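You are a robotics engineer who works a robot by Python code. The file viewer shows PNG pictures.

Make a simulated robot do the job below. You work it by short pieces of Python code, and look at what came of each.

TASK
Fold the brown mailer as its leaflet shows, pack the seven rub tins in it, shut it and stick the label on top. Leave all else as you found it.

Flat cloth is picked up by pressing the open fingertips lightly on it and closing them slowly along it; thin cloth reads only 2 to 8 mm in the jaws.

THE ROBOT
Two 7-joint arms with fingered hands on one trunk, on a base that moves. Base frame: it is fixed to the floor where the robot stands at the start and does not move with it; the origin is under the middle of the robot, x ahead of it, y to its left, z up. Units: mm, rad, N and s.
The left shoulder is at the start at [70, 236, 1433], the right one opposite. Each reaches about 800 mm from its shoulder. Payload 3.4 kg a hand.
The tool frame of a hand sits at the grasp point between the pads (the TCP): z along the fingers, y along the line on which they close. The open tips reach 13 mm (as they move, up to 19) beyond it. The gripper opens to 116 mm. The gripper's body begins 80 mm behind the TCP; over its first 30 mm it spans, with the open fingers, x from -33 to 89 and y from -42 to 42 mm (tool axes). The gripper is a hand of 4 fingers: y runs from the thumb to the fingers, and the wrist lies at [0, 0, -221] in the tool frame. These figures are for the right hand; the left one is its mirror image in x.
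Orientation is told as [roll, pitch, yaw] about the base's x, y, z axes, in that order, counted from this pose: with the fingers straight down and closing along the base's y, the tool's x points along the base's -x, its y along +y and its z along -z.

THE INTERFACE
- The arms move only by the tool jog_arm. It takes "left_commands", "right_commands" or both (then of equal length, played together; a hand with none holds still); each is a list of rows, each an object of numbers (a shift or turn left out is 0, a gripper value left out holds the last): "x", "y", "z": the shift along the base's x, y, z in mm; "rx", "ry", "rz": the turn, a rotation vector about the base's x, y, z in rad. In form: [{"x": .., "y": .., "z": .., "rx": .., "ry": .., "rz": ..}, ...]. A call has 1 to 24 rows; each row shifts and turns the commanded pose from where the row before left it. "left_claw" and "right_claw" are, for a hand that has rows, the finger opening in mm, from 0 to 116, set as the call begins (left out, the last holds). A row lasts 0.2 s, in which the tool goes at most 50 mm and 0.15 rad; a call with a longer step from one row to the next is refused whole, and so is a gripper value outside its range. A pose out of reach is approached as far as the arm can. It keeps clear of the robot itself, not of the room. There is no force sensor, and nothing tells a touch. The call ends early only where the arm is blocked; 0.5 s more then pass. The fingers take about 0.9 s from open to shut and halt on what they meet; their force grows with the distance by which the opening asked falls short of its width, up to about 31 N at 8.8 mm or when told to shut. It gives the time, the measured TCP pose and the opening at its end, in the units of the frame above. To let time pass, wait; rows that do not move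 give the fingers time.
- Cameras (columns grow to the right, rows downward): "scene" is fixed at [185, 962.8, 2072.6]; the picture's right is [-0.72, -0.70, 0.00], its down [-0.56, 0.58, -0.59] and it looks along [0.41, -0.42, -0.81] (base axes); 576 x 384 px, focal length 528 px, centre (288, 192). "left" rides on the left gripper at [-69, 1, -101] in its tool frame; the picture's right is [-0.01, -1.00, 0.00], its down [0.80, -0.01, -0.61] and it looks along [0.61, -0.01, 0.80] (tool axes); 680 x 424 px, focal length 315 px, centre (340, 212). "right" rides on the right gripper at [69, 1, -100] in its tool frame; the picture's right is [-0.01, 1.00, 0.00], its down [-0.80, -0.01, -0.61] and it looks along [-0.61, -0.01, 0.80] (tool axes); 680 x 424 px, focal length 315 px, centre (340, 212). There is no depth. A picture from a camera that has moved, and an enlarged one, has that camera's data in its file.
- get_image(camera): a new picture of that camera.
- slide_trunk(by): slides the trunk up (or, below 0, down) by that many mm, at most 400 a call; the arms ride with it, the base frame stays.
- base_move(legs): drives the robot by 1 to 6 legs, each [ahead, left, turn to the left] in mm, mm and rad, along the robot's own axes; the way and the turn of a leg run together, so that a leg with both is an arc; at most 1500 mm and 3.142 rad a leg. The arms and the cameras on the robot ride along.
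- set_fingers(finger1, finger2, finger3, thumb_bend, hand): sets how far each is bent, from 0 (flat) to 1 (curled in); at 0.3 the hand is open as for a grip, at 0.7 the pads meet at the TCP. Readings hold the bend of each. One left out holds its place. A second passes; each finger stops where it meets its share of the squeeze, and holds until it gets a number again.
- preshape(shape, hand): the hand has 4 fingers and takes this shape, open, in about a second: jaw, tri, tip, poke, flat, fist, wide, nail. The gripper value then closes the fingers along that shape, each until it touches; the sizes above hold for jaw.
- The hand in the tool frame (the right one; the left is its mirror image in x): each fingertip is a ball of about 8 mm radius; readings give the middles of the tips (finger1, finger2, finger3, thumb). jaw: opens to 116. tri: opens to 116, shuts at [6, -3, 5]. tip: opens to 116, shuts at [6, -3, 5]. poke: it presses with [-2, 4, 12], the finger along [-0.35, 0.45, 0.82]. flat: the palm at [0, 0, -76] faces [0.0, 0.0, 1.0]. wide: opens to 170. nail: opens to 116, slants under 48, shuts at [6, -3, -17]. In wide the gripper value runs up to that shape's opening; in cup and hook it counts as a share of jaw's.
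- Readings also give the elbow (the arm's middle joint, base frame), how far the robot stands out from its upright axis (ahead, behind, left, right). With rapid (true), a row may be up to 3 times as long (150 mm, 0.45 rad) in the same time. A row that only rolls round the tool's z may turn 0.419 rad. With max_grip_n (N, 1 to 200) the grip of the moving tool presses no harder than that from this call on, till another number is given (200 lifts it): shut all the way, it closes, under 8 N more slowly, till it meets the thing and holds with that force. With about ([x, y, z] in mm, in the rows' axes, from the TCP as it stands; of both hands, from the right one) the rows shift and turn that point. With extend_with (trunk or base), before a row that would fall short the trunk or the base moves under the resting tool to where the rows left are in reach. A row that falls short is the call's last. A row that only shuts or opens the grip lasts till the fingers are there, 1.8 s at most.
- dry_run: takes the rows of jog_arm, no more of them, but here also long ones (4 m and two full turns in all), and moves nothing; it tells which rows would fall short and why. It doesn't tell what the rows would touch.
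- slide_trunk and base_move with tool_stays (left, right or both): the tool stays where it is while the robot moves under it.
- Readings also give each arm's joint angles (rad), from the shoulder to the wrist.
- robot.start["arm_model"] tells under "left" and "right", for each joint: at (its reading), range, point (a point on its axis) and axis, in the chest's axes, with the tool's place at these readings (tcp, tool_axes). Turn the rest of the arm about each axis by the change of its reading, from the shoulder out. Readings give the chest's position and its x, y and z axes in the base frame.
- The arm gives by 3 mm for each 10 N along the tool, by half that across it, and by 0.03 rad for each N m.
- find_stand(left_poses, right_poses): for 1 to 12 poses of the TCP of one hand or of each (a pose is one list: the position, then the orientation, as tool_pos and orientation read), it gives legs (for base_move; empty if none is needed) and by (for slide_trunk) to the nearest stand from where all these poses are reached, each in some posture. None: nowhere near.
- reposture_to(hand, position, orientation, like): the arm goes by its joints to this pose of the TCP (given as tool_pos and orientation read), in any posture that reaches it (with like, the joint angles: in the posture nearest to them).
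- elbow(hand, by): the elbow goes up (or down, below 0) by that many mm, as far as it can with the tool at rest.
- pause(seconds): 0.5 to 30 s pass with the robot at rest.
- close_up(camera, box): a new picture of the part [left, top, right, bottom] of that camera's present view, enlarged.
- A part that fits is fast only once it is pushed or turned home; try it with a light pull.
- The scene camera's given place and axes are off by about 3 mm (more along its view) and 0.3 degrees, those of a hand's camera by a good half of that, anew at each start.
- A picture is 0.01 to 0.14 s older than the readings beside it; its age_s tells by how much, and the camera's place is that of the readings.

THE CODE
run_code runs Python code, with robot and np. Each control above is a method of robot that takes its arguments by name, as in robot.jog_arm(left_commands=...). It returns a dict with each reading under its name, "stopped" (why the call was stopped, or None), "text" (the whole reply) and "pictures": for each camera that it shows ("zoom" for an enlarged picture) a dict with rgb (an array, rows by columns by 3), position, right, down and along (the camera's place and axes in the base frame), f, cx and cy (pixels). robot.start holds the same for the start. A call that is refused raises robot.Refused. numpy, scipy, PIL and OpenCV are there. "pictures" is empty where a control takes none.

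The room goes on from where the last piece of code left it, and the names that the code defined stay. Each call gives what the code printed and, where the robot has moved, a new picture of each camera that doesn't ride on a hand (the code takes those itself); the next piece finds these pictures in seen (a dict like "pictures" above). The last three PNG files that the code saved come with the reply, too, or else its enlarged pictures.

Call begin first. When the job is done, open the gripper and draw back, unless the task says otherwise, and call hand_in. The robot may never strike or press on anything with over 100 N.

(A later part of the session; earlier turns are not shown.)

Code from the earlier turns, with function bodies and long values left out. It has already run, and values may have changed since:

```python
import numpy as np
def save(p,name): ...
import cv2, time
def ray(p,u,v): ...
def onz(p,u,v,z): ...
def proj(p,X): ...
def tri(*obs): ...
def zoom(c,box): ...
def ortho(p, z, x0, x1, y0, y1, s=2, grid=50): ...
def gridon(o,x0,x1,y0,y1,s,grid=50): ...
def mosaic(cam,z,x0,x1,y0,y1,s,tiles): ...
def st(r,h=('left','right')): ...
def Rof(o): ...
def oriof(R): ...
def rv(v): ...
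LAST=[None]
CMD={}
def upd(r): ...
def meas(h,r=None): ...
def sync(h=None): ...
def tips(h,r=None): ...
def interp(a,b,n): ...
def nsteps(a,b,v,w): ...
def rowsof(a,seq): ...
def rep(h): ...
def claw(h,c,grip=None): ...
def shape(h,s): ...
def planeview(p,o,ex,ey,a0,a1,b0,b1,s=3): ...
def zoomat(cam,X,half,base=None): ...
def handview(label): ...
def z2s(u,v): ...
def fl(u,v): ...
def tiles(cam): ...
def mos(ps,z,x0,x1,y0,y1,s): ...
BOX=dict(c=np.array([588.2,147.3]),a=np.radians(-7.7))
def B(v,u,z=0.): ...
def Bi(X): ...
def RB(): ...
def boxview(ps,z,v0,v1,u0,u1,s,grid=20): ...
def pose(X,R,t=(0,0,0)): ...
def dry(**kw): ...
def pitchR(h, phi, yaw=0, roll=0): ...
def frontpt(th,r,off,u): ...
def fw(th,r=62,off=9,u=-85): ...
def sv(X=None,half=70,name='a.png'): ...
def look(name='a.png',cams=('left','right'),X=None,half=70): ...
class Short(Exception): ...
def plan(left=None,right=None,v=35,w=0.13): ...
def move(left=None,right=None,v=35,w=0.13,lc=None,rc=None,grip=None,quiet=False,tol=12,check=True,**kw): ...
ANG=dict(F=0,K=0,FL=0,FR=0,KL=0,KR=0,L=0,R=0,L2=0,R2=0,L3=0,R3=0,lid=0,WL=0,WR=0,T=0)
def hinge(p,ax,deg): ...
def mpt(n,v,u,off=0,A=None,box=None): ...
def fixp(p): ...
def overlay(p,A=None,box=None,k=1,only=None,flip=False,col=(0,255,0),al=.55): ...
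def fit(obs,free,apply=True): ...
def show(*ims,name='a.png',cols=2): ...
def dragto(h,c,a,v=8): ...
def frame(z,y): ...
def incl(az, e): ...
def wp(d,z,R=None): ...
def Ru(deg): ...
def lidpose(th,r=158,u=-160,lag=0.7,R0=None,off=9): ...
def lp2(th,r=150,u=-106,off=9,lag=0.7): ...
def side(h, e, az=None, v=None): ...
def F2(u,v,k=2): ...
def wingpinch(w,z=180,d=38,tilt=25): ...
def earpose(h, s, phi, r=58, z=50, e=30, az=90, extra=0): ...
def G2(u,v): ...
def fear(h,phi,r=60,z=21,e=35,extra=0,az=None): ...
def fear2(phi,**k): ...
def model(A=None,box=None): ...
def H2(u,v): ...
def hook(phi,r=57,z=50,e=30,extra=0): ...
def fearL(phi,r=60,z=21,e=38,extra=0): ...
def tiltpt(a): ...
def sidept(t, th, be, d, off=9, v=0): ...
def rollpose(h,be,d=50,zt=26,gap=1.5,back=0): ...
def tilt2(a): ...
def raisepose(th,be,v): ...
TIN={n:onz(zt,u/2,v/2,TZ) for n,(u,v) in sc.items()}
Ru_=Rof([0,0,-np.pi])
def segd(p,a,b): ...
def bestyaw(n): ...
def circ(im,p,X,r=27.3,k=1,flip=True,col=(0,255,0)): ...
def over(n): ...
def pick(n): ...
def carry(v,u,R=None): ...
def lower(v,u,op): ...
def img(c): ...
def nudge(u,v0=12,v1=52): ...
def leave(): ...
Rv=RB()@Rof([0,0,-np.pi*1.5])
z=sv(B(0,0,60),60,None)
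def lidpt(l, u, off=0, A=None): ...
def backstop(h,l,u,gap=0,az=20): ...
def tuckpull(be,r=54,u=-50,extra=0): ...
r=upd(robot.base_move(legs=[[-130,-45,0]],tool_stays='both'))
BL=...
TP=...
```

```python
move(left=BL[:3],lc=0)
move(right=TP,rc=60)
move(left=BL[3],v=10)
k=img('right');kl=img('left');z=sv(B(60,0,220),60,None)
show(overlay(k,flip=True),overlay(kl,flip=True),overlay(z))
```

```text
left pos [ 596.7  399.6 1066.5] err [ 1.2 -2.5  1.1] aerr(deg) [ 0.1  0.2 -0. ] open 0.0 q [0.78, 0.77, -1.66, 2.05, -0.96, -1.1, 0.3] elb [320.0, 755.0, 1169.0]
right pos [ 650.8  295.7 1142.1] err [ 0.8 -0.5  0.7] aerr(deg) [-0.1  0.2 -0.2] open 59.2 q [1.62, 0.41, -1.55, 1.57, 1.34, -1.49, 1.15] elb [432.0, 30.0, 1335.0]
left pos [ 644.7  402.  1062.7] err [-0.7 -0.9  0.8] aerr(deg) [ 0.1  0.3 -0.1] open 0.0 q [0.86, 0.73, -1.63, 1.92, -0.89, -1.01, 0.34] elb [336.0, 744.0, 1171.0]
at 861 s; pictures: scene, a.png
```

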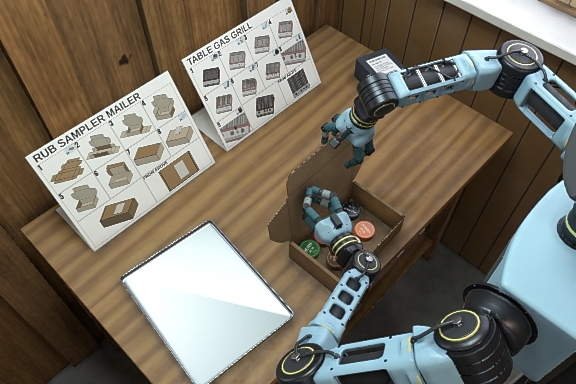

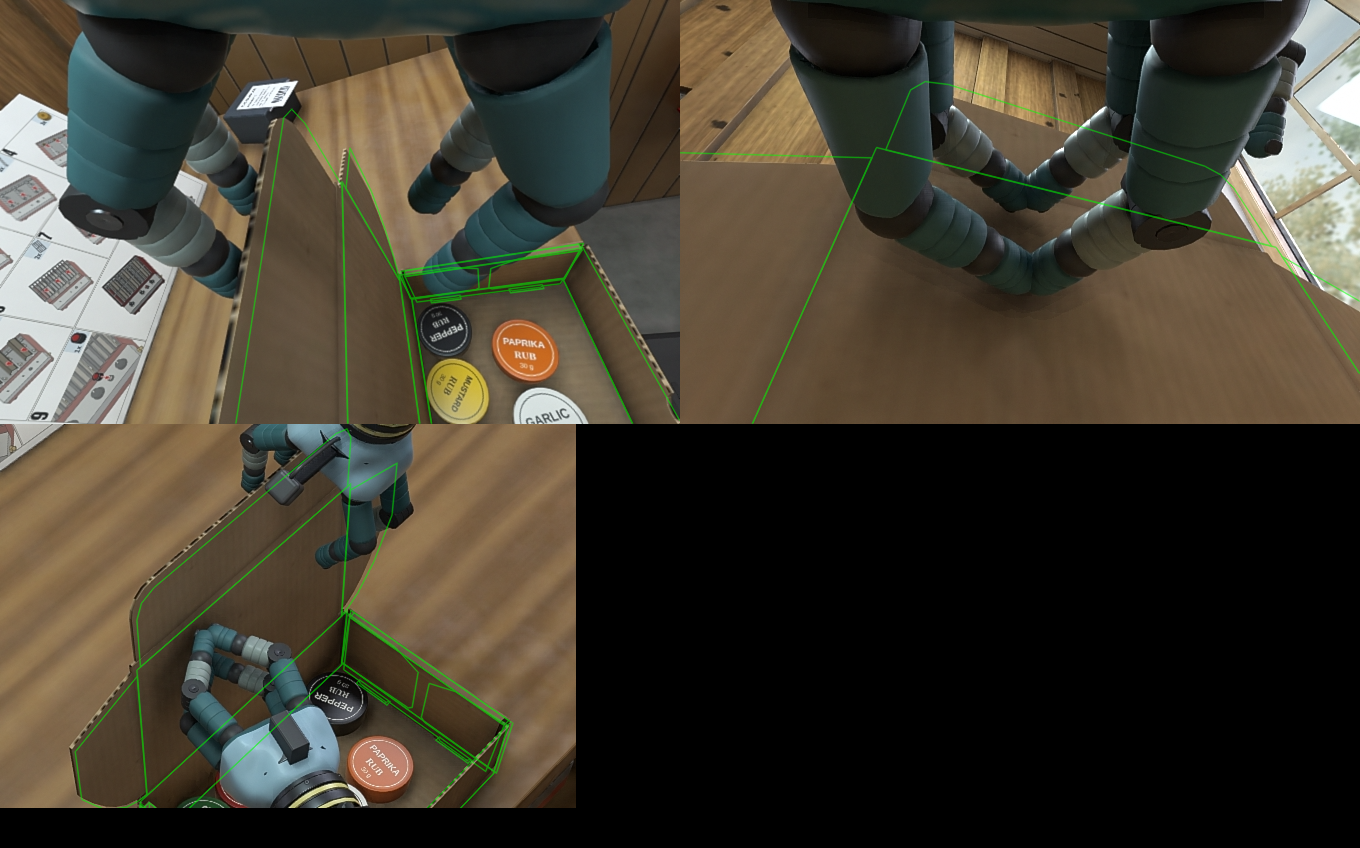

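```python
ANG['lid']=-2.5
move(right=[tuckpull(b) for b in (0,15,30,45,60)],v=8)
k=img('right');z=sv(B(60,0,180),60,None);A=dict(T=60)
show(overlay(k,A,flip=True,k=1.2),overlay(z,A,k=1.4))
```

```text
right pos [ 593.7  295.  1117.2] err [ 1.  -0.3  1.2] aerr(deg) [ 0.2 -0.  -0.5] open 59.9 q [1.64, 0.55, -1.7, 2.08, 0.95, -1.45, 1.59] elb [418.0, -8.0, 1329.0]
at 864 s; pictures: scene, a.png
```

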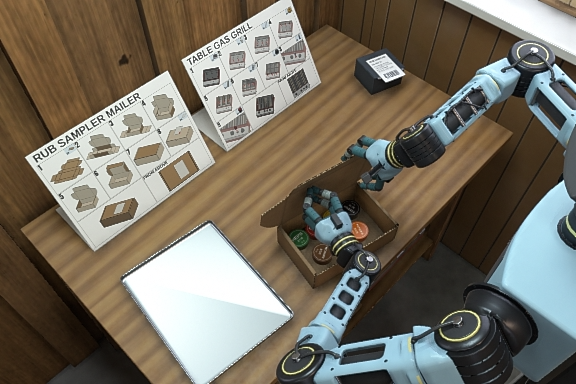

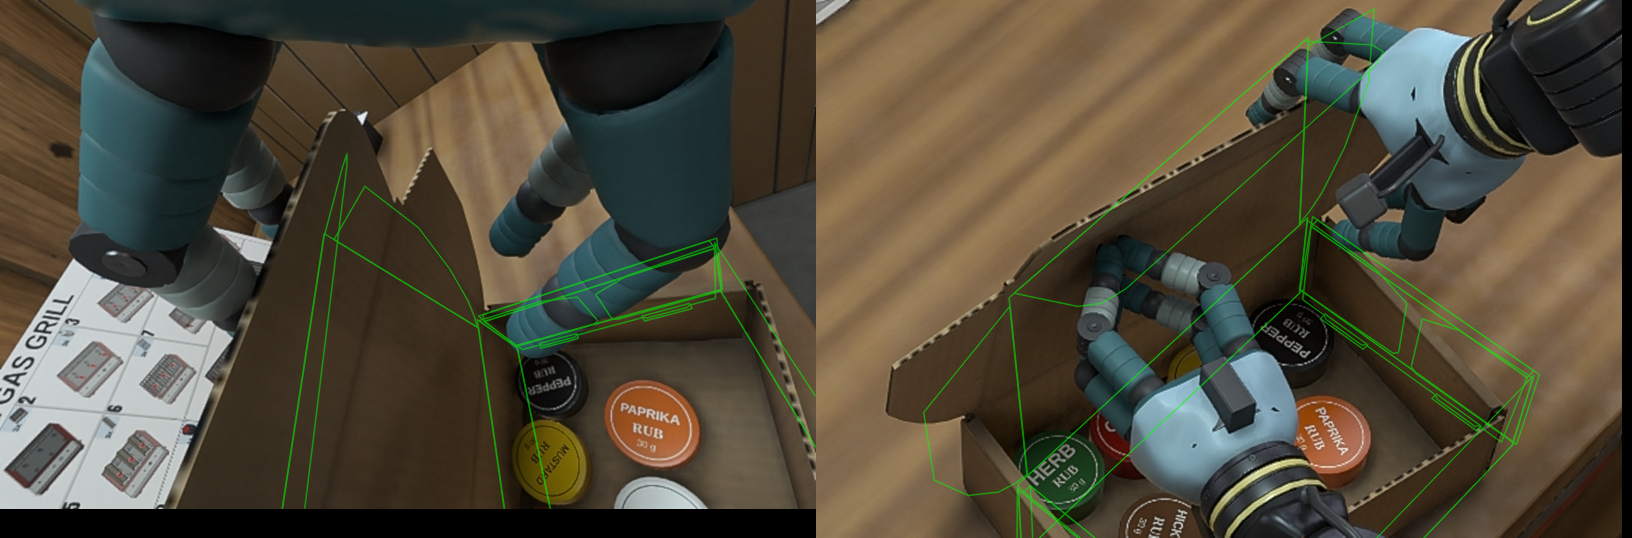

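```python
p,R=CMD['right'];move(right=[(p+[25,0,15],R),(p+[25,0,85],R)],v=15)
p,R=CMD['left'];move(left=[(p+[-60,15,0],R),(B(-20,240,190),pitchR('left',35,-15))])
z=sv(B(30,0,130),75,None);show(overlay(z,k=2,al=.3))
```

```text
right pos [ 617.7  294.4 1200.6] err [-0.  -0.9 -0.4] aerr(deg) [ 0.1  0.2 -0.3] open 59.2 q [1.78, 0.53, -1.58, 1.96, 1.16, -1.5, 1.43] elb [414.0, -2.0, 1371.0]
left pos [ 540.3  583.6 1049.2] err [-1.5 -1.  -0.8] aerr(deg) [-0.4 -0.1 -0.2] open 0.0 q [1.2, 1.44, -1.53, 2.41, 0.79, -0.98, -0.62] elb [233.0, 852.0, 1292.0]
at 868 s; pictures: scene, a.png
```

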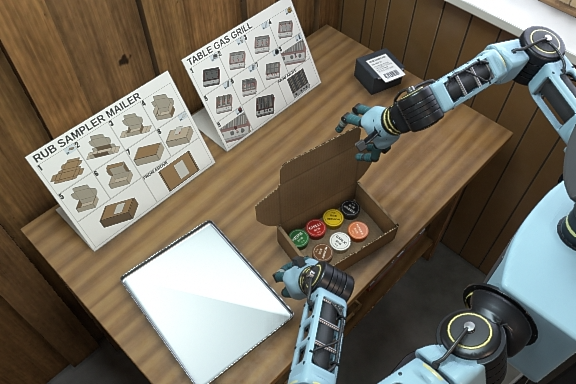

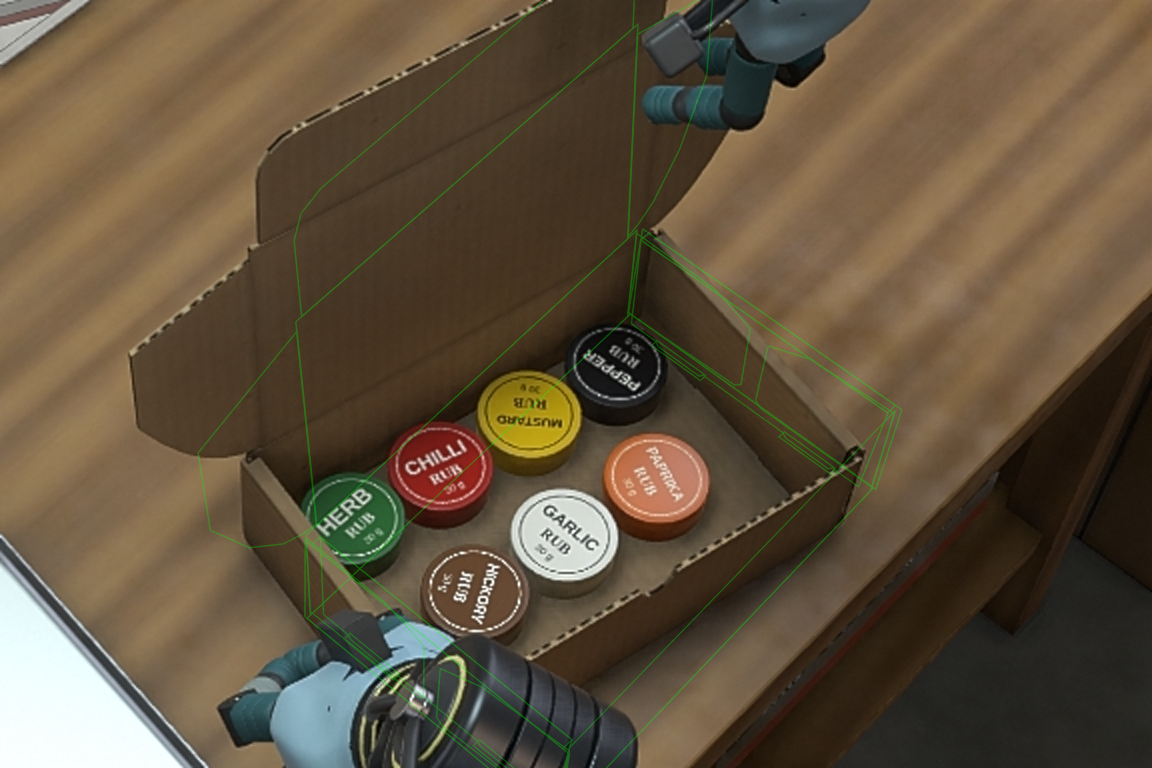

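```python
fit([(z,(858/2,456/2),'F',(-157.6,-127.9)),(z,(242/2,461/2),'L',(83.5,206.3)),(z,(244/2,540/2),'L',(83.5,130.4)),(z,(661/2,232/2),'R',(83.5,-206.3)),(z,(249/2,248/2),'lid',(317,120.3)),(z,(130/2,356/2),'WL',(287,186)),(z,(266/2,152/2),'T',(382,111))],['x','y','a','lid','T'])
Rp=frame([0,0,-1],[1,0,0])
move(right=[(B(-60,-60,290),frame([0.2,0,-1],[1,0,0])),(B(-82,-30,115),Rp)],rc=40)
k=img('right');show(overlay(k,flip=True,k=1.5))
```

```text
{'x': np.float64(590.7), 'y': np.float64(356.5), 'a': np.float64(-12.9), 'lid': np.float64(0.8), 'T': np.float64(2.5)} res mm [ 0.7 -0.1  0.5 -0.4  0.7 -0.7 -0.3 -0.  -0.3  1.2 -1.  -0.4 -0.3  0.3]
right pos [504.4 344.2 974.8] err [ 0.3 -1.3 -0.2] aerr(deg) [-0.1  0.2 -0.2] open 39.3 q [1.37, 0.32, -1.73, 1.71, 1.35, -1.39, 1.66] elb [434.0, 52.0, 1258.0]
at 871 s; pictures: scene, a.png
```

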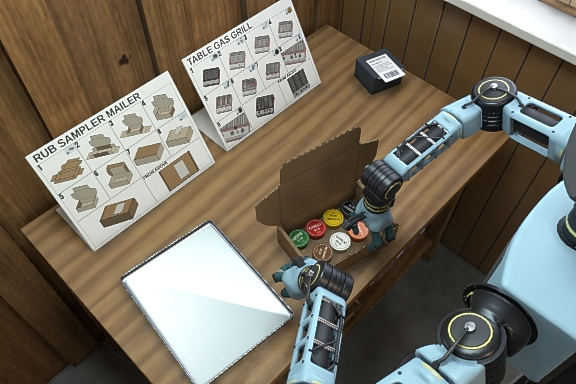

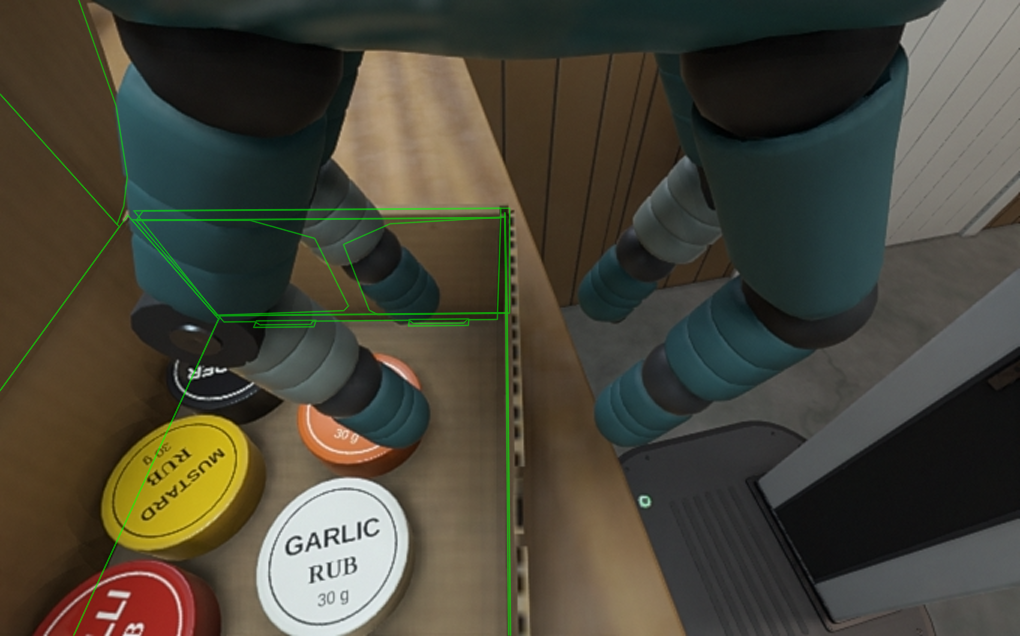

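```python
move(right=(B(-83.5,-30,43),Rp),v=20)
claw('right',0,grip=200)
dragto('right',[562,345],np.radians(1.5))
claw('right',40)
p,R=CMD['right'];move(right=[(p+[0,0,70],R),(B(-20,-120,240),frame([0.15,0,-1],[1,0,0]))])
z=sv(B(30,0,130),75,None);show(overlay(z,k=2,al=.5))
```

```text
right pos [501.5 346.6 903.1] err [-1.2  0.8  0.1] aerr(deg) [-0.   0.2 -0.1] open 39.3 q [1.24, 0.27, -1.8, 1.58, 1.23, -1.28, 1.63] elb [423.0, 66.0, 1222.0]
right pos [479.9 313.1 902.5] err [ 0.6  0.3 -0.5] aerr(deg) [-0.1 -0.1 -0.6] open 0.2 q [1.28, 0.39, -1.86, 1.76, 1.21, -1.24, 1.45] elb [421.0, 34.0, 1235.0]
right pos [ 545.8  223.8 1101.2] err [ 0.7 -0.7  1.2] aerr(deg) [ 0.1  0.2 -0.1] open 41.4 q [1.64, 0.76, -1.63, 2.01, 1.47, -1.49, 1.23] elb [386.0, -56.0, 1328.0]
at 880 s; pictures: scene, a.png
```

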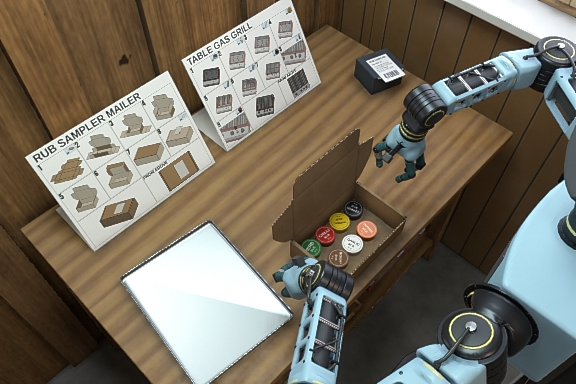

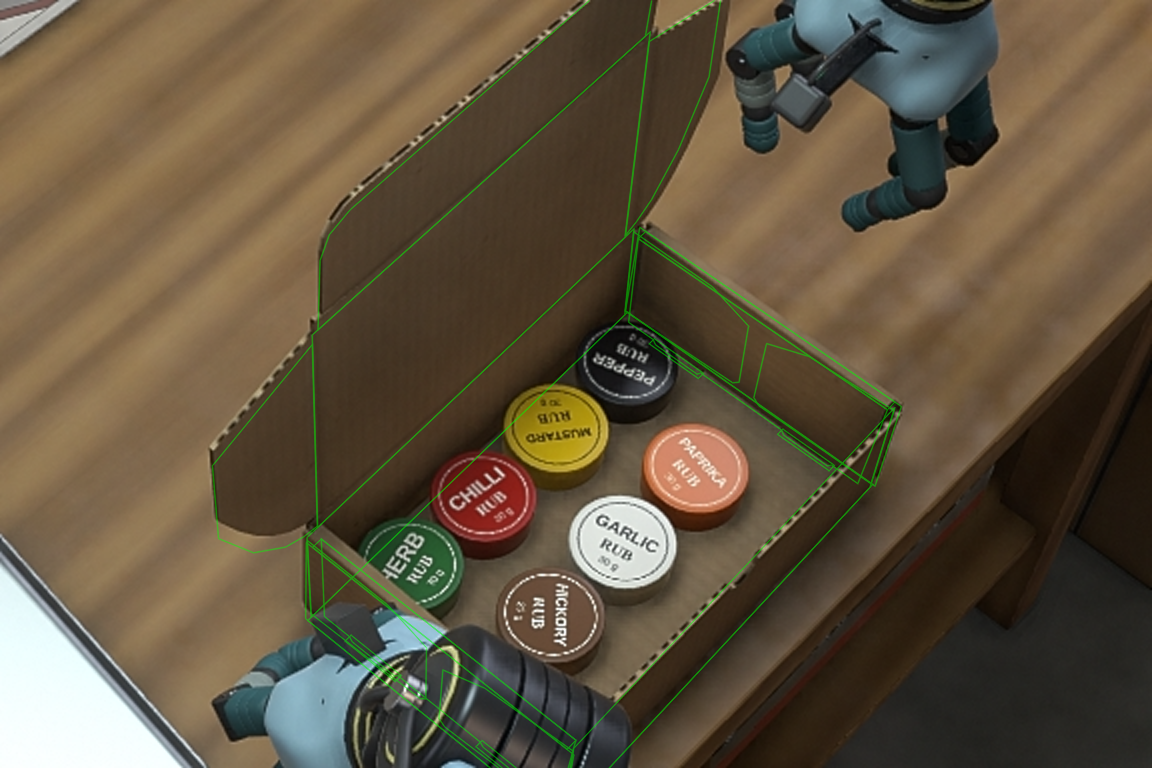

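```python
import inspect
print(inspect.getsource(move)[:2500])
S=img('scene'); save(S,'s.png')
z=zoomat('scene',B(30,0,120),85)
show(overlay(z,k=2),name='a.png')
pl=img('left');pr=img('right')
show(overlay(pl,flip=True),overlay(pr,flip=True),name='b.png')
rep('left');rep('right')
```

```text
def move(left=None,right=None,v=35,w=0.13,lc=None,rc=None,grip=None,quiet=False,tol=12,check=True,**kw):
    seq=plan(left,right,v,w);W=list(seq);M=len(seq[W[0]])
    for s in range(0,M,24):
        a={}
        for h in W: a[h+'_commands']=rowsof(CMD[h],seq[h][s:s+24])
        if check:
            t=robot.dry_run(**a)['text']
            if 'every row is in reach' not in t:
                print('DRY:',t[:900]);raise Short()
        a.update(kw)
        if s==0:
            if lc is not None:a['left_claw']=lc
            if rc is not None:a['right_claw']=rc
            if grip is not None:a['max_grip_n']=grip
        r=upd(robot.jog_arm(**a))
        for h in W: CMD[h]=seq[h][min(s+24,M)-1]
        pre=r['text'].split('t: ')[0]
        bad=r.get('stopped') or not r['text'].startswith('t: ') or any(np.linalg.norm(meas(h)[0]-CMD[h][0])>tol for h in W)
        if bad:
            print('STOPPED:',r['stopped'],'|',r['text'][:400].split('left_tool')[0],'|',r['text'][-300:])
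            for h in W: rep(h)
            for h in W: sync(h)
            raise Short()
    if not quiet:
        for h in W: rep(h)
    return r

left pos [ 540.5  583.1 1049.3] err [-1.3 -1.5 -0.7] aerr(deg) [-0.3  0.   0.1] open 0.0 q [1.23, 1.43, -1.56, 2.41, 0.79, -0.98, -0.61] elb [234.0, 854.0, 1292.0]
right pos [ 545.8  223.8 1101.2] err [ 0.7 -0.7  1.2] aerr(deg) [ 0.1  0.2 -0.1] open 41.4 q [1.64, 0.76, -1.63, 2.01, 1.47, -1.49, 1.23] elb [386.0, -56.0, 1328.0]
at 880 s; pictures: s.png, a.png, b.png
```

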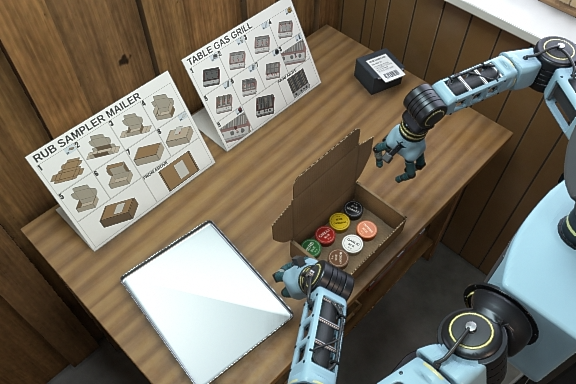

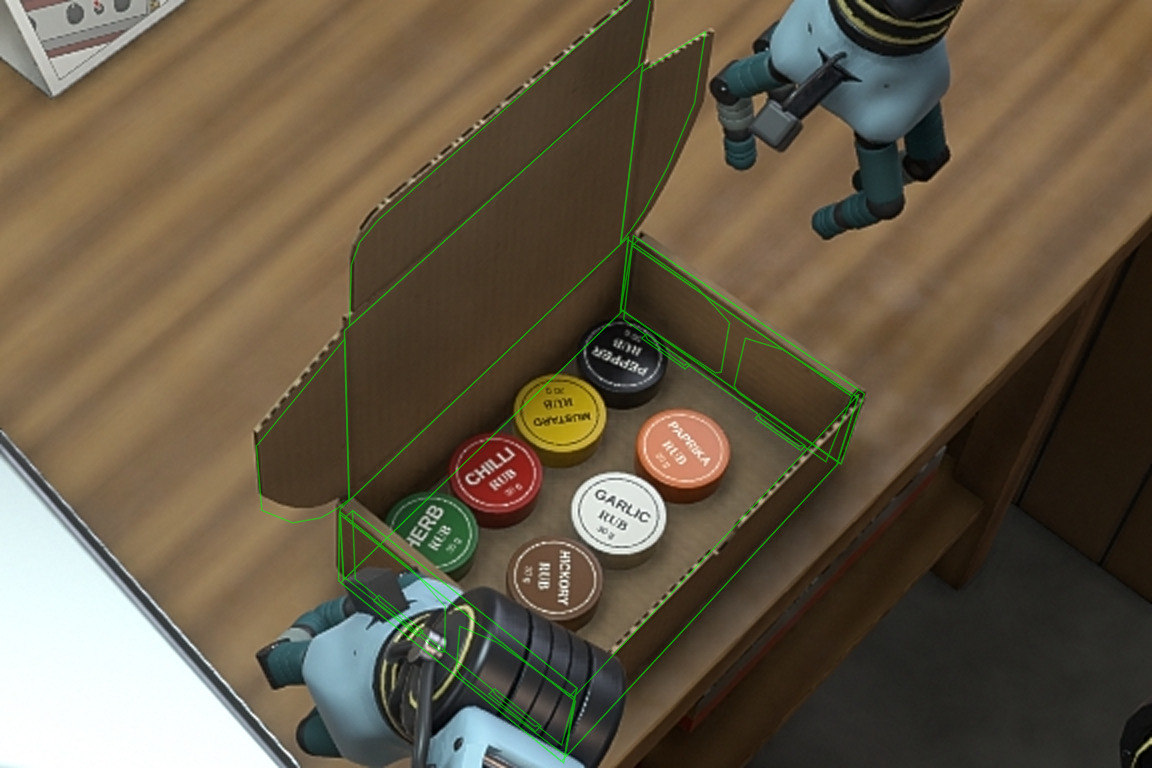

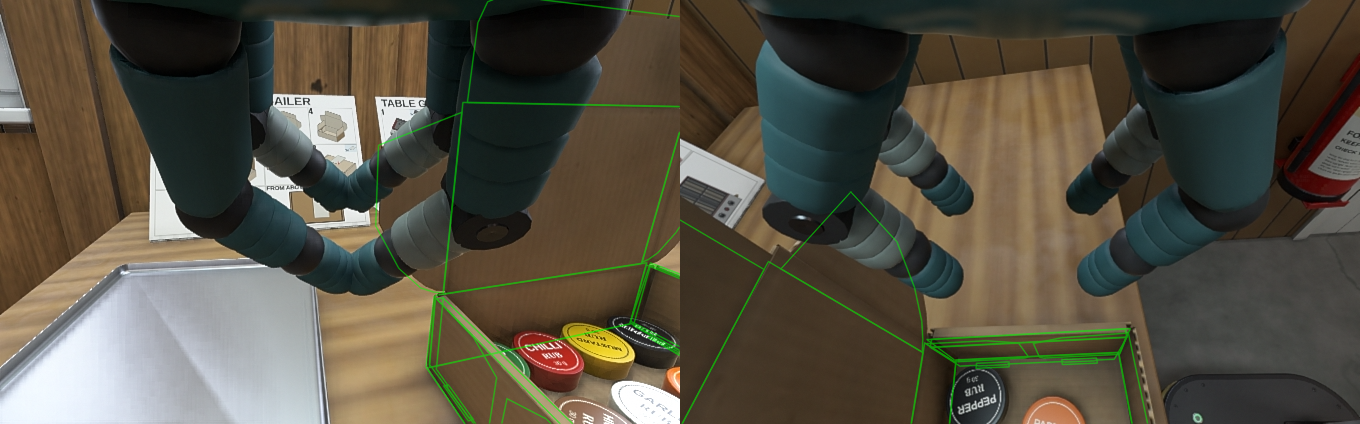

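```python
z1=zoom('scene',[60,110,220,240]); z2=zoom('scene',[330,30,430,110])
show(cv2.resize(z1['rgb'],None,fx=2,fy=2,interpolation=cv2.INTER_CUBIC),name='a.png');save(z2,'b.png')
show(cv2.resize(pr['rgb'],None,fx=2,fy=2,interpolation=cv2.INTER_CUBIC)[::-1,::-1],name='c.png')
```

```text
at 880 s; pictures: a.png, b.png, c.png
```

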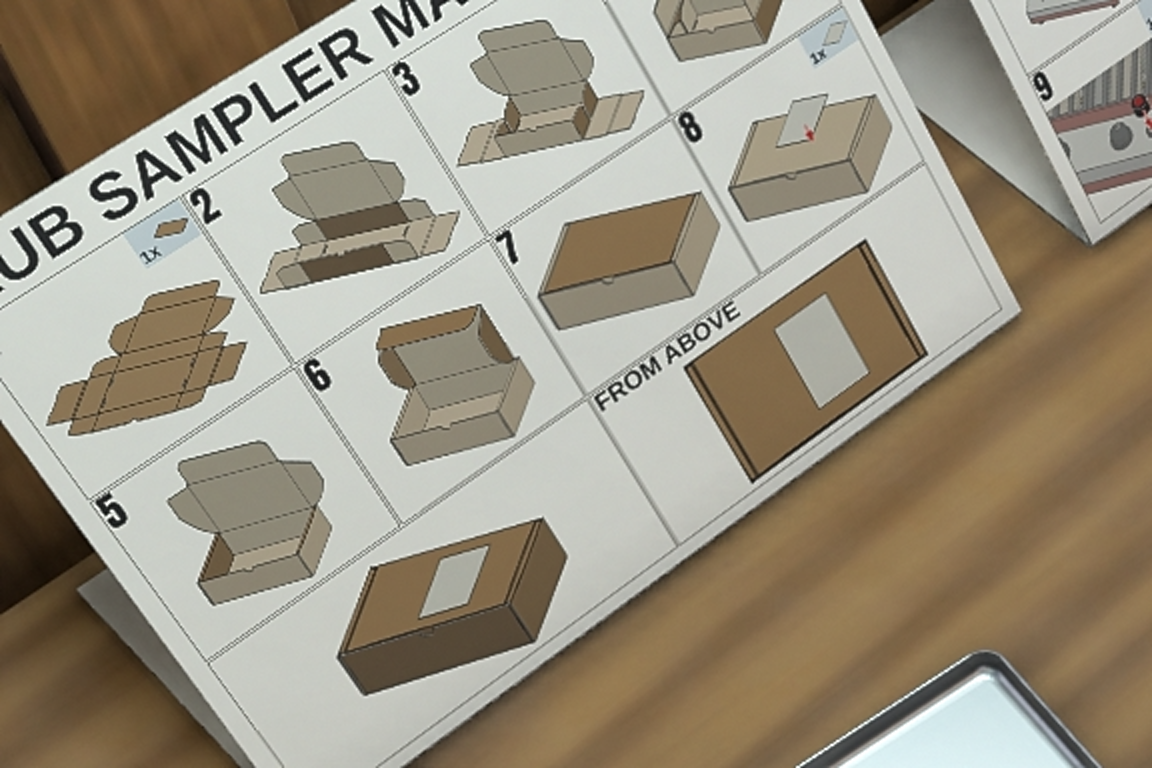

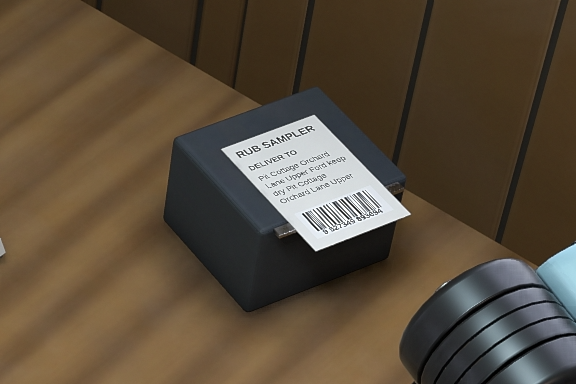

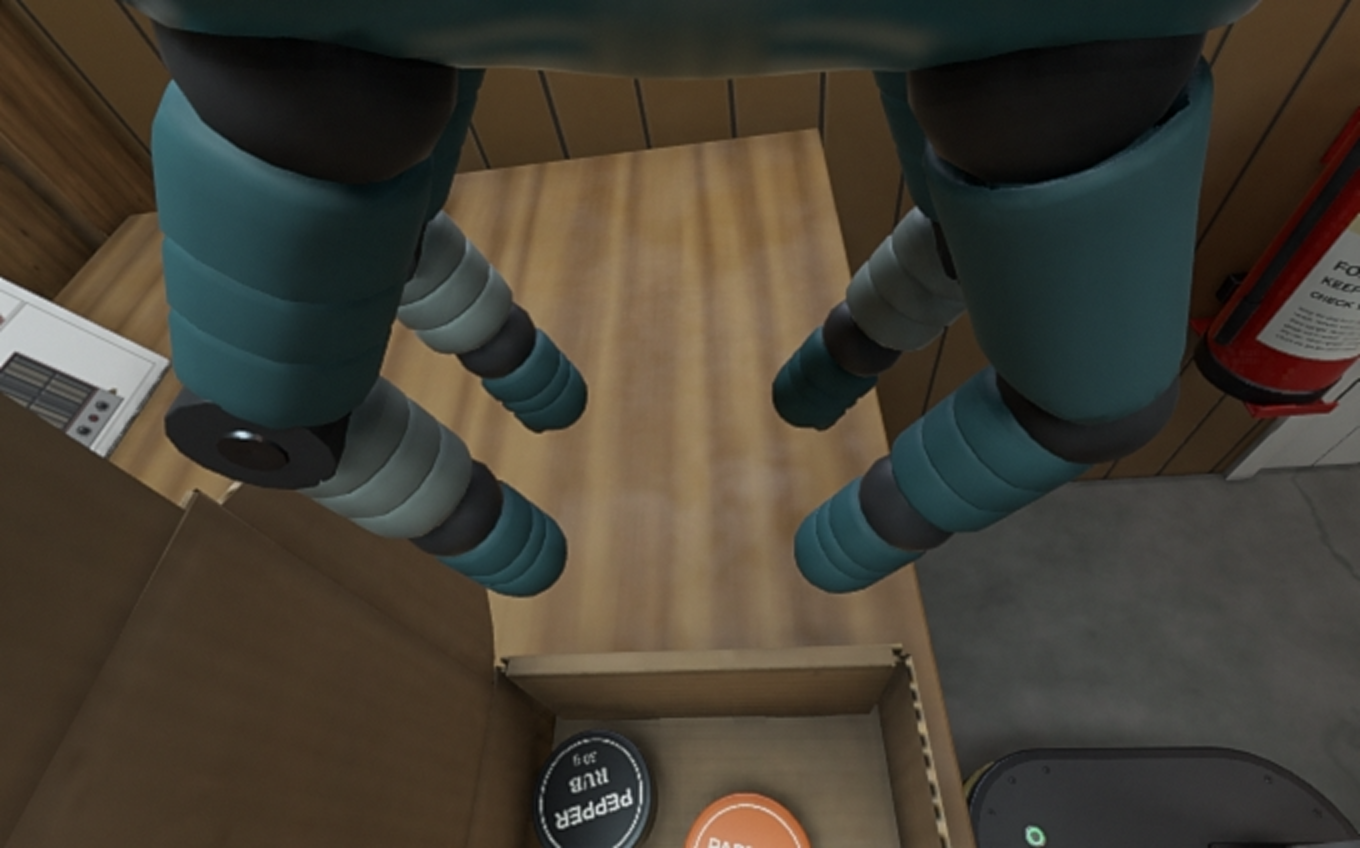

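```python
obs=[(z,(865/2,393/2),'F',(-157.6,-127.9)),(z,(640/2,234/2),'R',(83.5,-206.3)),(z,(338/2,507/2),'L',(83.5,206.3)),
 (z,(345/2,317/2),'lid',(317,120.3)),(z,(255/2,435/2),'WL',(287,186)),(z,(712/2,31/2),'WR',(287,-186)),
 (pr,F2(897,646,2),'R',(-83.5,-206.3)),(pr,F2(505,657,2),'R',(83.5,-206.3)),(pr,F2(194,491,2),'WR',(310,-120.3))]
fit(obs,['x','y','a','lid','WL','WR'],apply=False)
fit(obs[:8],['x','y','a','lid','WL','WR'],apply=True)
show(overlay(z,k=2),name='a.png');show(overlay(pl,flip=True),overlay(pr,flip=True),name='b.png')
```

```text
{'x': np.float64(562.6), 'y': np.float64(340.1), 'a': np.float64(0.7), 'lid': np.float64(-0.9), 'WL': np.float64(1.1), 'WR': np.float64(-0.3)} res mm [-0.4 -0.7  1.  -1.8  3.1 -1.5 -1.  -0.5  1.1 -1.5  1.3 -2.2 -1.9 -0.5  2.5 -3.1 -1.9 -5.4]
{'x': np.float64(562.6), 'y': np.float64(340.7), 'a': np.float64(0.7), 'lid': np.float64(-0.4), 'WL': np.float64(0.3), 'WR': np.float64(-1.3)} res mm [-0.7 -0.2  0.7 -1.4  2.7 -1.2 -0.4  0.6  0.8 -1.   1.1 -1.8 -2.2 -1.2  2.4 -3.7]
at 880 s; pictures: a.png, b.png
```

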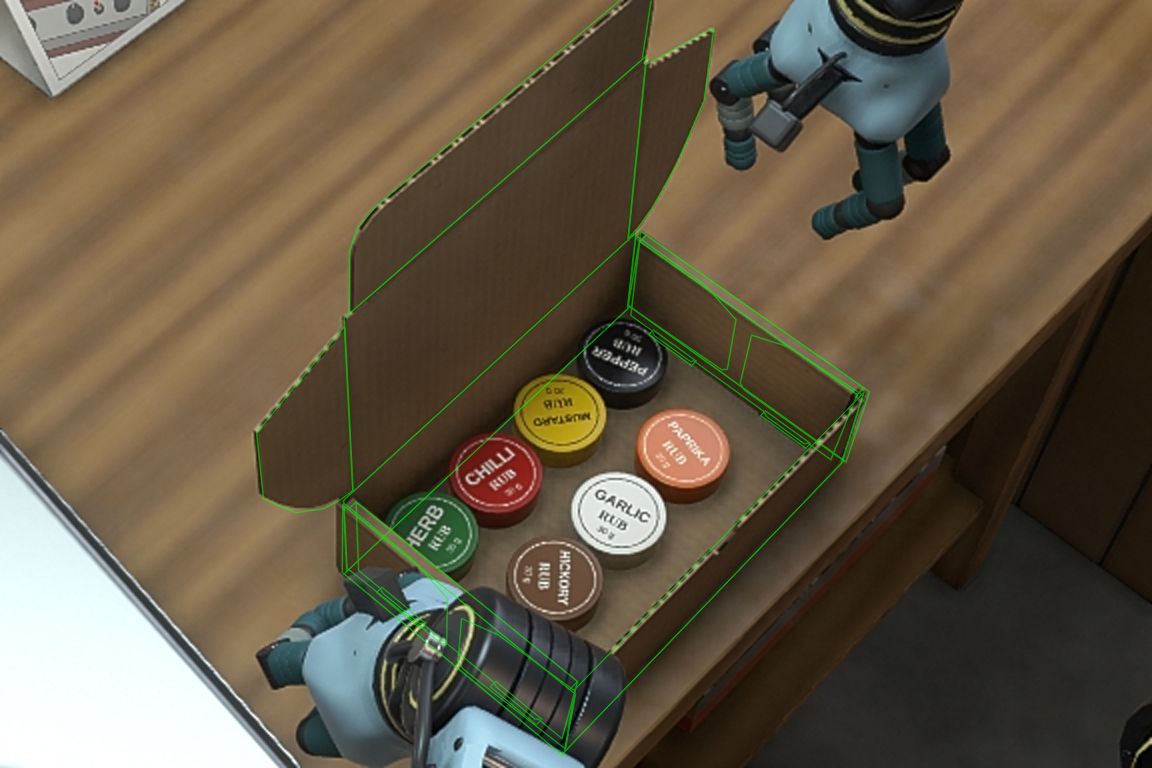

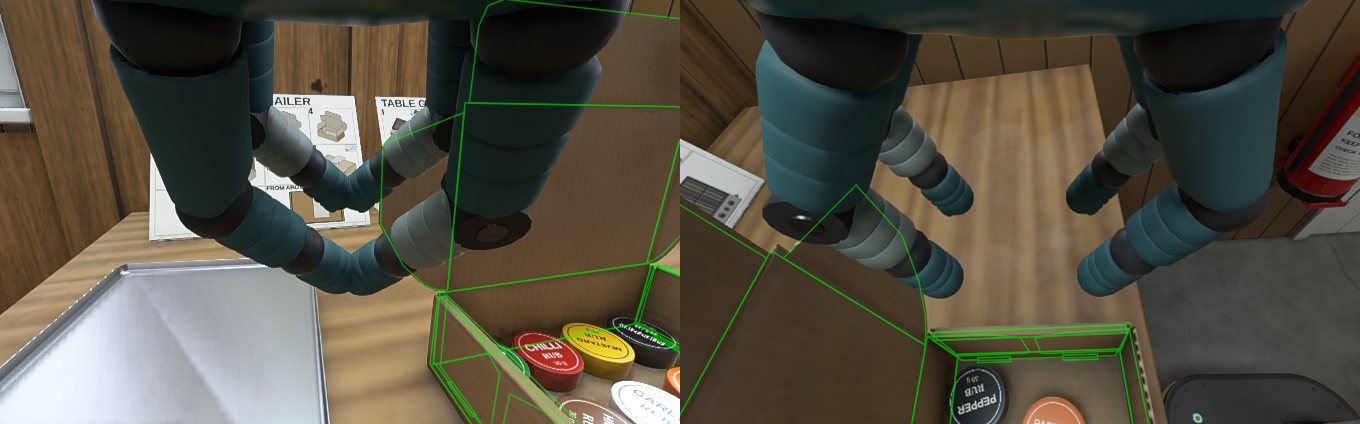

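```python
BOX['c']=np.array([562.6,341.5])
def wingpose(h,th,r0=40,l0=258,phi=40,back=0,A=None):
    n,t=('WL',1) if h=='left' else ('WR',-1)
    AA=dict(A or {});AA[n]=th
    T=model(AA)[1][n];ph=np.radians(phi)
    d=T[:3,:3]@np.array([-np.cos(ph),-t*np.sin(ph),0])
    nrm=T[:3,:3]@np.array([0,0,1.])
    ref=pitchR(h,phi,t*(th-90))[:,1]
    y=nrm*np.sign(nrm@ref)
    R=np.stack([np.cross(y,d),y,d],1)
    X=(T@np.array([l0,t*(120.3+r0),0,1]))[:3]
    return (X-back*d,R)
for h in ['left','right']:
    for th in (0,60,118):
        p,R=wingpose(h,th);print(h,th,Bi(p),np.round(R[:,2],2),'wrist',p-221*R[:,2])
r=LAST[0];print({k:r[k] for k in r if k not in('text','pictures')})
dry(left=[wingpose('left',0,back=80),wingpose('left',0)]+[wingpose('left',t) for t in (30,60,90,120)])
dry(right=[(CMD['right'][0]+[0,-120,40],CMD['right'][1]),wingpose('right',0,back=80),wingpose('right',0)]+[wingpose('right',t) for t in (30,60,90,120)])
```

```text
left 0 [ 90.3 160.3 176.8] [-0.  -0.6 -0.8] wrist [ 657.8  645.  1205.9]
left 60 [ 55.7 140.3 178.5] [ 0.5 -0.3 -0.8] wrist [ 501.4  552.1 1213.7]
left 118 [ 55.  101.5 178.6] [ 0.5  0.3 -0.8] wrist [ 500.4  375.6 1213.9]
right 0 [  90.3 -160.3  176.8] [-0.1  0.6 -0.8] wrist [ 664.8   40.3 1205.9]
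right 60 [  55.7 -140.3  178.5] [ 0.5  0.3 -0.8] wrist [ 506.3  129.5 1213.7]
right 118 [  55.  -101.5  178.6] [ 0.5 -0.3 -0.8] wrist [ 501.2  306.  1213.9]
{'stopped': None, 't': 880.0, 'left_tool_pos': [540.5, 583.1, 1049.3], 'left_orientation': [0.006, 0.612, 2.9], 'left_opening': 0.0, 'left_shape': 'jaw', 'left_bend': [0.71, 0.72, 0.72, 0.7], 'left_fingertips': [[-18.3, 5.3, 6.0], [19.4, 5.6, 3.3], [18.6, -4.3, 3.8], [-18.4, -3.2, 3.7]], 'left_joint angles': [1.227, 1.431, -1.559, 2.412, 0.794, -0.977, -0.613], 'left_elbow': [233.6, 853.7, 1292.3], 'right_tool_pos': [545.8, 223.8, 1101.2], 'right_orientation': [0.145, 0.001, -1.546], 'right_opening': 41.4, 'right_shape': 'jaw', 'right_bend': [0.56, 0.56, 0.56, 0.55], 'right_fingertips': [[19.0, 27.6, 3.8], [-19.0, 28.2, 3.5], [-19.1, -28.2, 4.3], [18.1, -28.3, 3.8]], 'right_joint angles': [1.639, 0.763, -1.628, 2.011, 1.471, -1.489, 1.229], 'right_elbow': [385.5, -56.2, 1328.4], "right joints allow a turn about the tool's z of": [1.745, -4.189], 'trunk travel left (down, up)': [-822.0, 118.0], 'robot x, y, heading': [99.1, 350.1, -0.0], 'stands out': [503.0, 263.0, 567.0, 466.0], 'chest position': [103.1, 348.4, 1315.4], 'chest axes': [[1.0, -0.0015, -0.0022], [0.0015, 1.0, -0.0003], [0.0022, 0.0003, 1.0]]}
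every row is in reach
left fingertips at the last pose, as now bent (base frame): [[609.0, 432.0, 1023.0], [635.0, 446.0, 1047.0], [630.0, 454.0, 1047.0], [604.0, 438.0, 1025.0]]
every row is in reach
right fingertips at the last pose, as now bent (base frame): [[622.0, 272.0, 1023.0], [649.0, 258.0, 1046.0], [621.0, 209.0, 1047.0], [595.0, 224.0, 1024.0]]
at 880 s; pictures: scene
```

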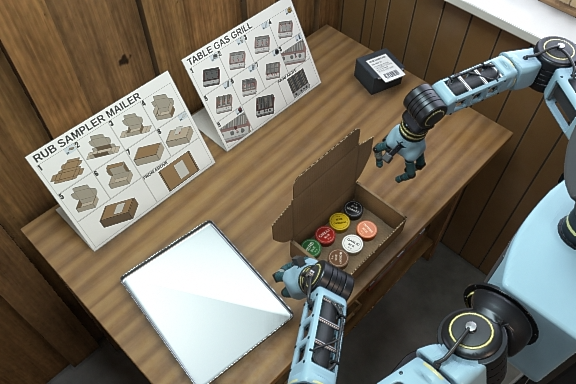

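```python
move(left=[(CMD['left'][0]+[0,15,45],None),wingpose('left',0,back=75)],right=[(CMD['right'][0]+[-10,-60,0],None),(CMD['right'][0]+[-10,-130,0],None)],lc=40,v=25,w=0.1)
pl=img('left');z=zoomat('scene',B(30,40,140),85)
show(overlay(z,k=2),name='a.png');show(overlay(pl,flip=True,k=2),name='b.png')
```

```text
left pos [ 653.2  549.  1094.4] err [-0.2 -2.1  0.2] aerr(deg) [-0.2  0.  -0. ] open 38.5 q [1.33, 0.87, -1.36, 1.25, 2.1, -1.35, -2.83] elb [364.0, 778.0, 1275.0]
right pos [ 535.7   93.8 1099.6] err [ 0.6 -0.7 -0.4] aerr(deg) [-0.1  0.2 -0.1] open 41.4 q [1.63, 1.2, -1.62, 2.13, 1.47, -1.47, 0.91] elb [295.0, -132.0, 1321.0]
at 884 s; pictures: scene, a.png, b.png
```

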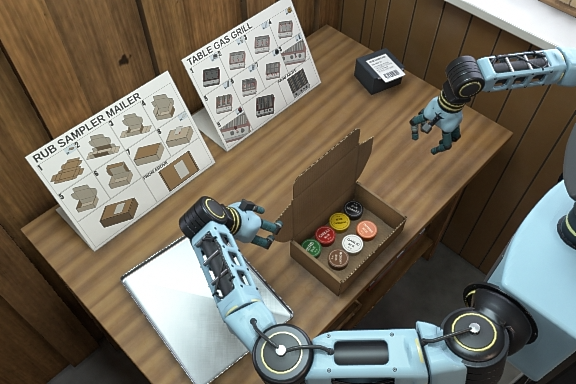

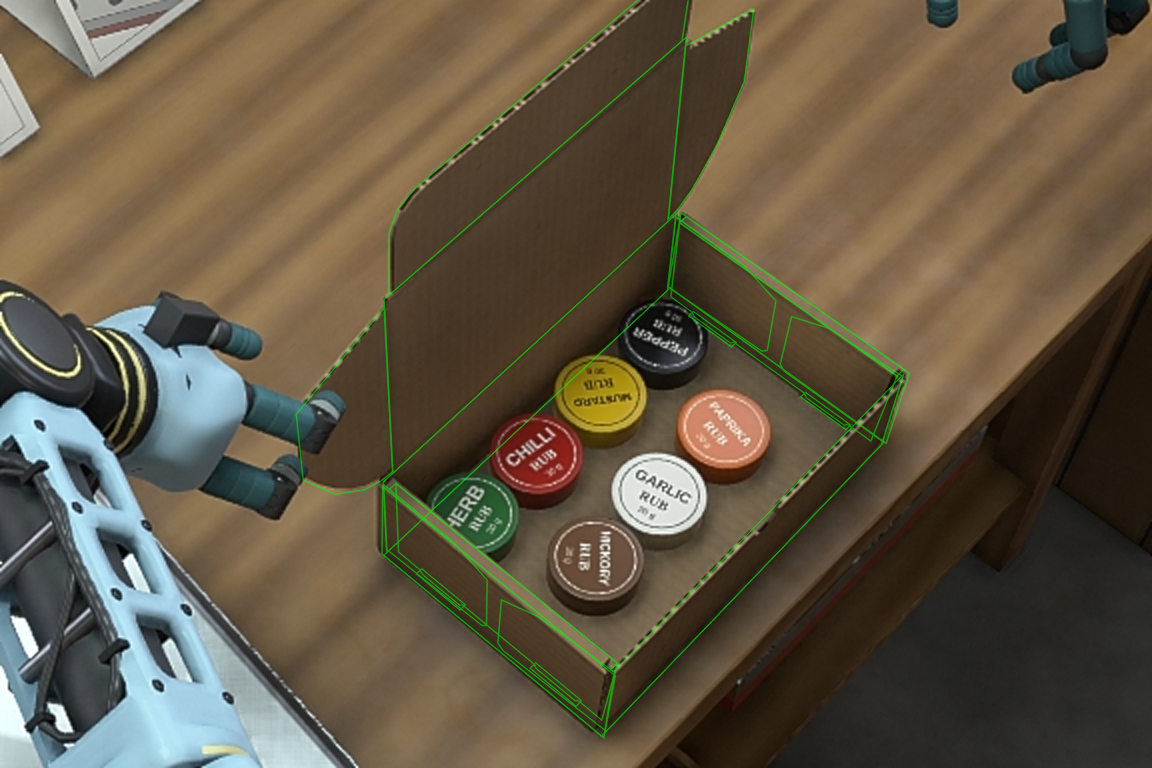

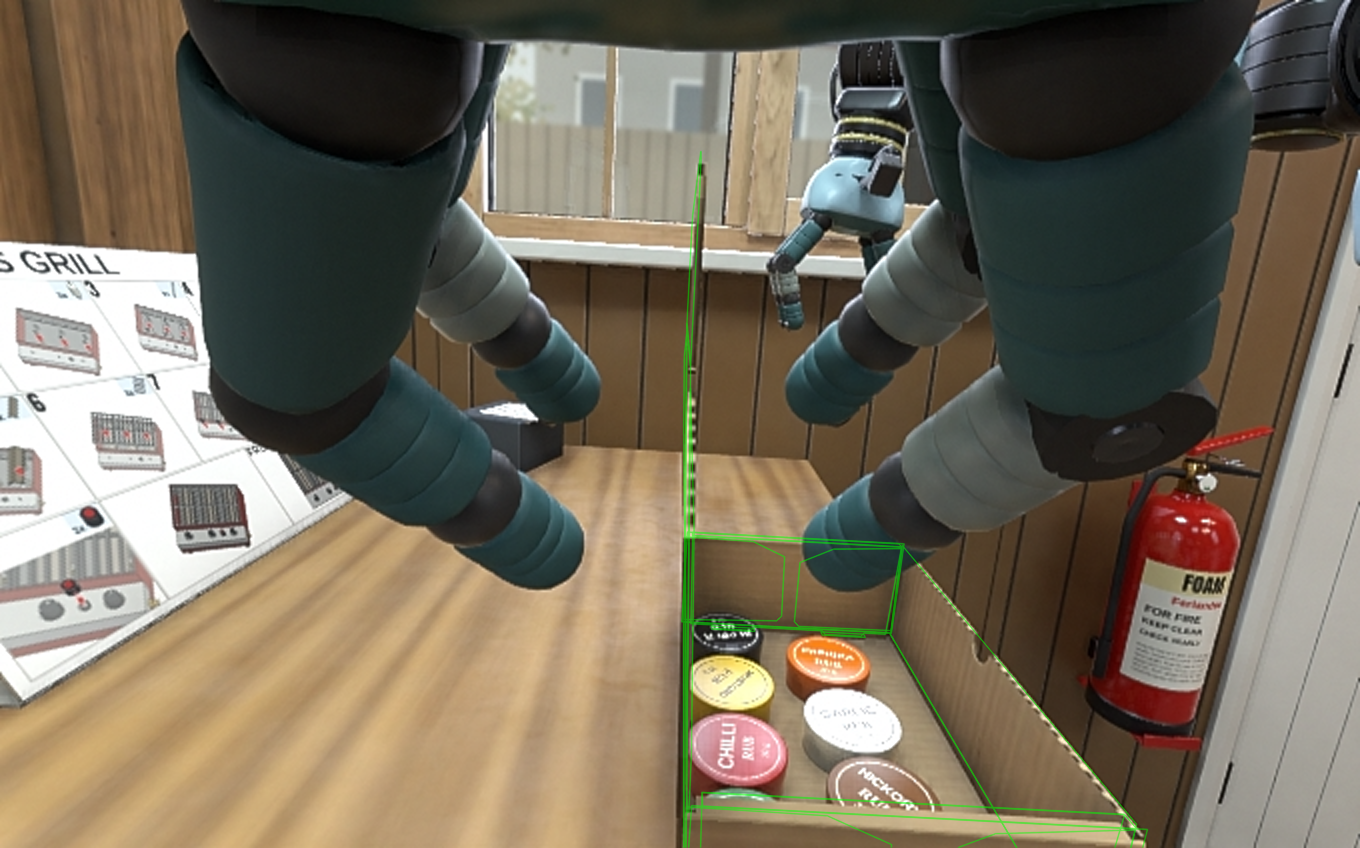

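```python
BOX['c']=np.array([562.6,343.0]);ANG['WL']=0;ANG['lid']=-0.4
move(left=wingpose('left',0),v=20)
print(claw('left',0,20),LAST[0]['left_fingertips'])
move(left=[wingpose('left',t,A=dict(lid=-0.4-t/35)) for t in range(5,36,5)],v=10,w=0.06)
ANG['lid']=-1.4;ANG['WL']=35
print(LAST[0]['left_fingertips'])
pl=img('left');z=zoomat('scene',B(30,40,140),85)
show(overlay(z,k=2),name='a.png');show(overlay(pl,flip=True,k=2),name='b.png')
```

```text
left pos [ 651.8  503.2 1035. ] err [ 0.7 -1.1 -1.8] aerr(deg) [-0.1 -0.   0.1] open 38.5 q [1.24, 0.78, -1.41, 1.26, 2.06, -1.19, -2.83] elb [373.0, 757.0, 1251.0]
0.0 [[-18.9, 5.5, 5.2], [19.0, 6.7, 3.4], [19.1, -5.5, 3.8], [-18.9, -5.8, 3.7]]
left pos [ 630.9  495.2 1038.2] err [ 0.8 -1.7 -0.1] aerr(deg) [ 0.2 -0.3 -0.2] open 0.0 q [1.32, 1.04, -1.58, 1.82, 1.58, -0.74, -1.8] elb [328.0, 807.0, 1275.0]
[[-18.9, 5.5, 5.2], [19.0, 6.7, 3.4], [19.1, -5.5, 3.8], [-18.4, -7.4, 3.4]]
at 891 s; pictures: scene, a.png, b.png
```

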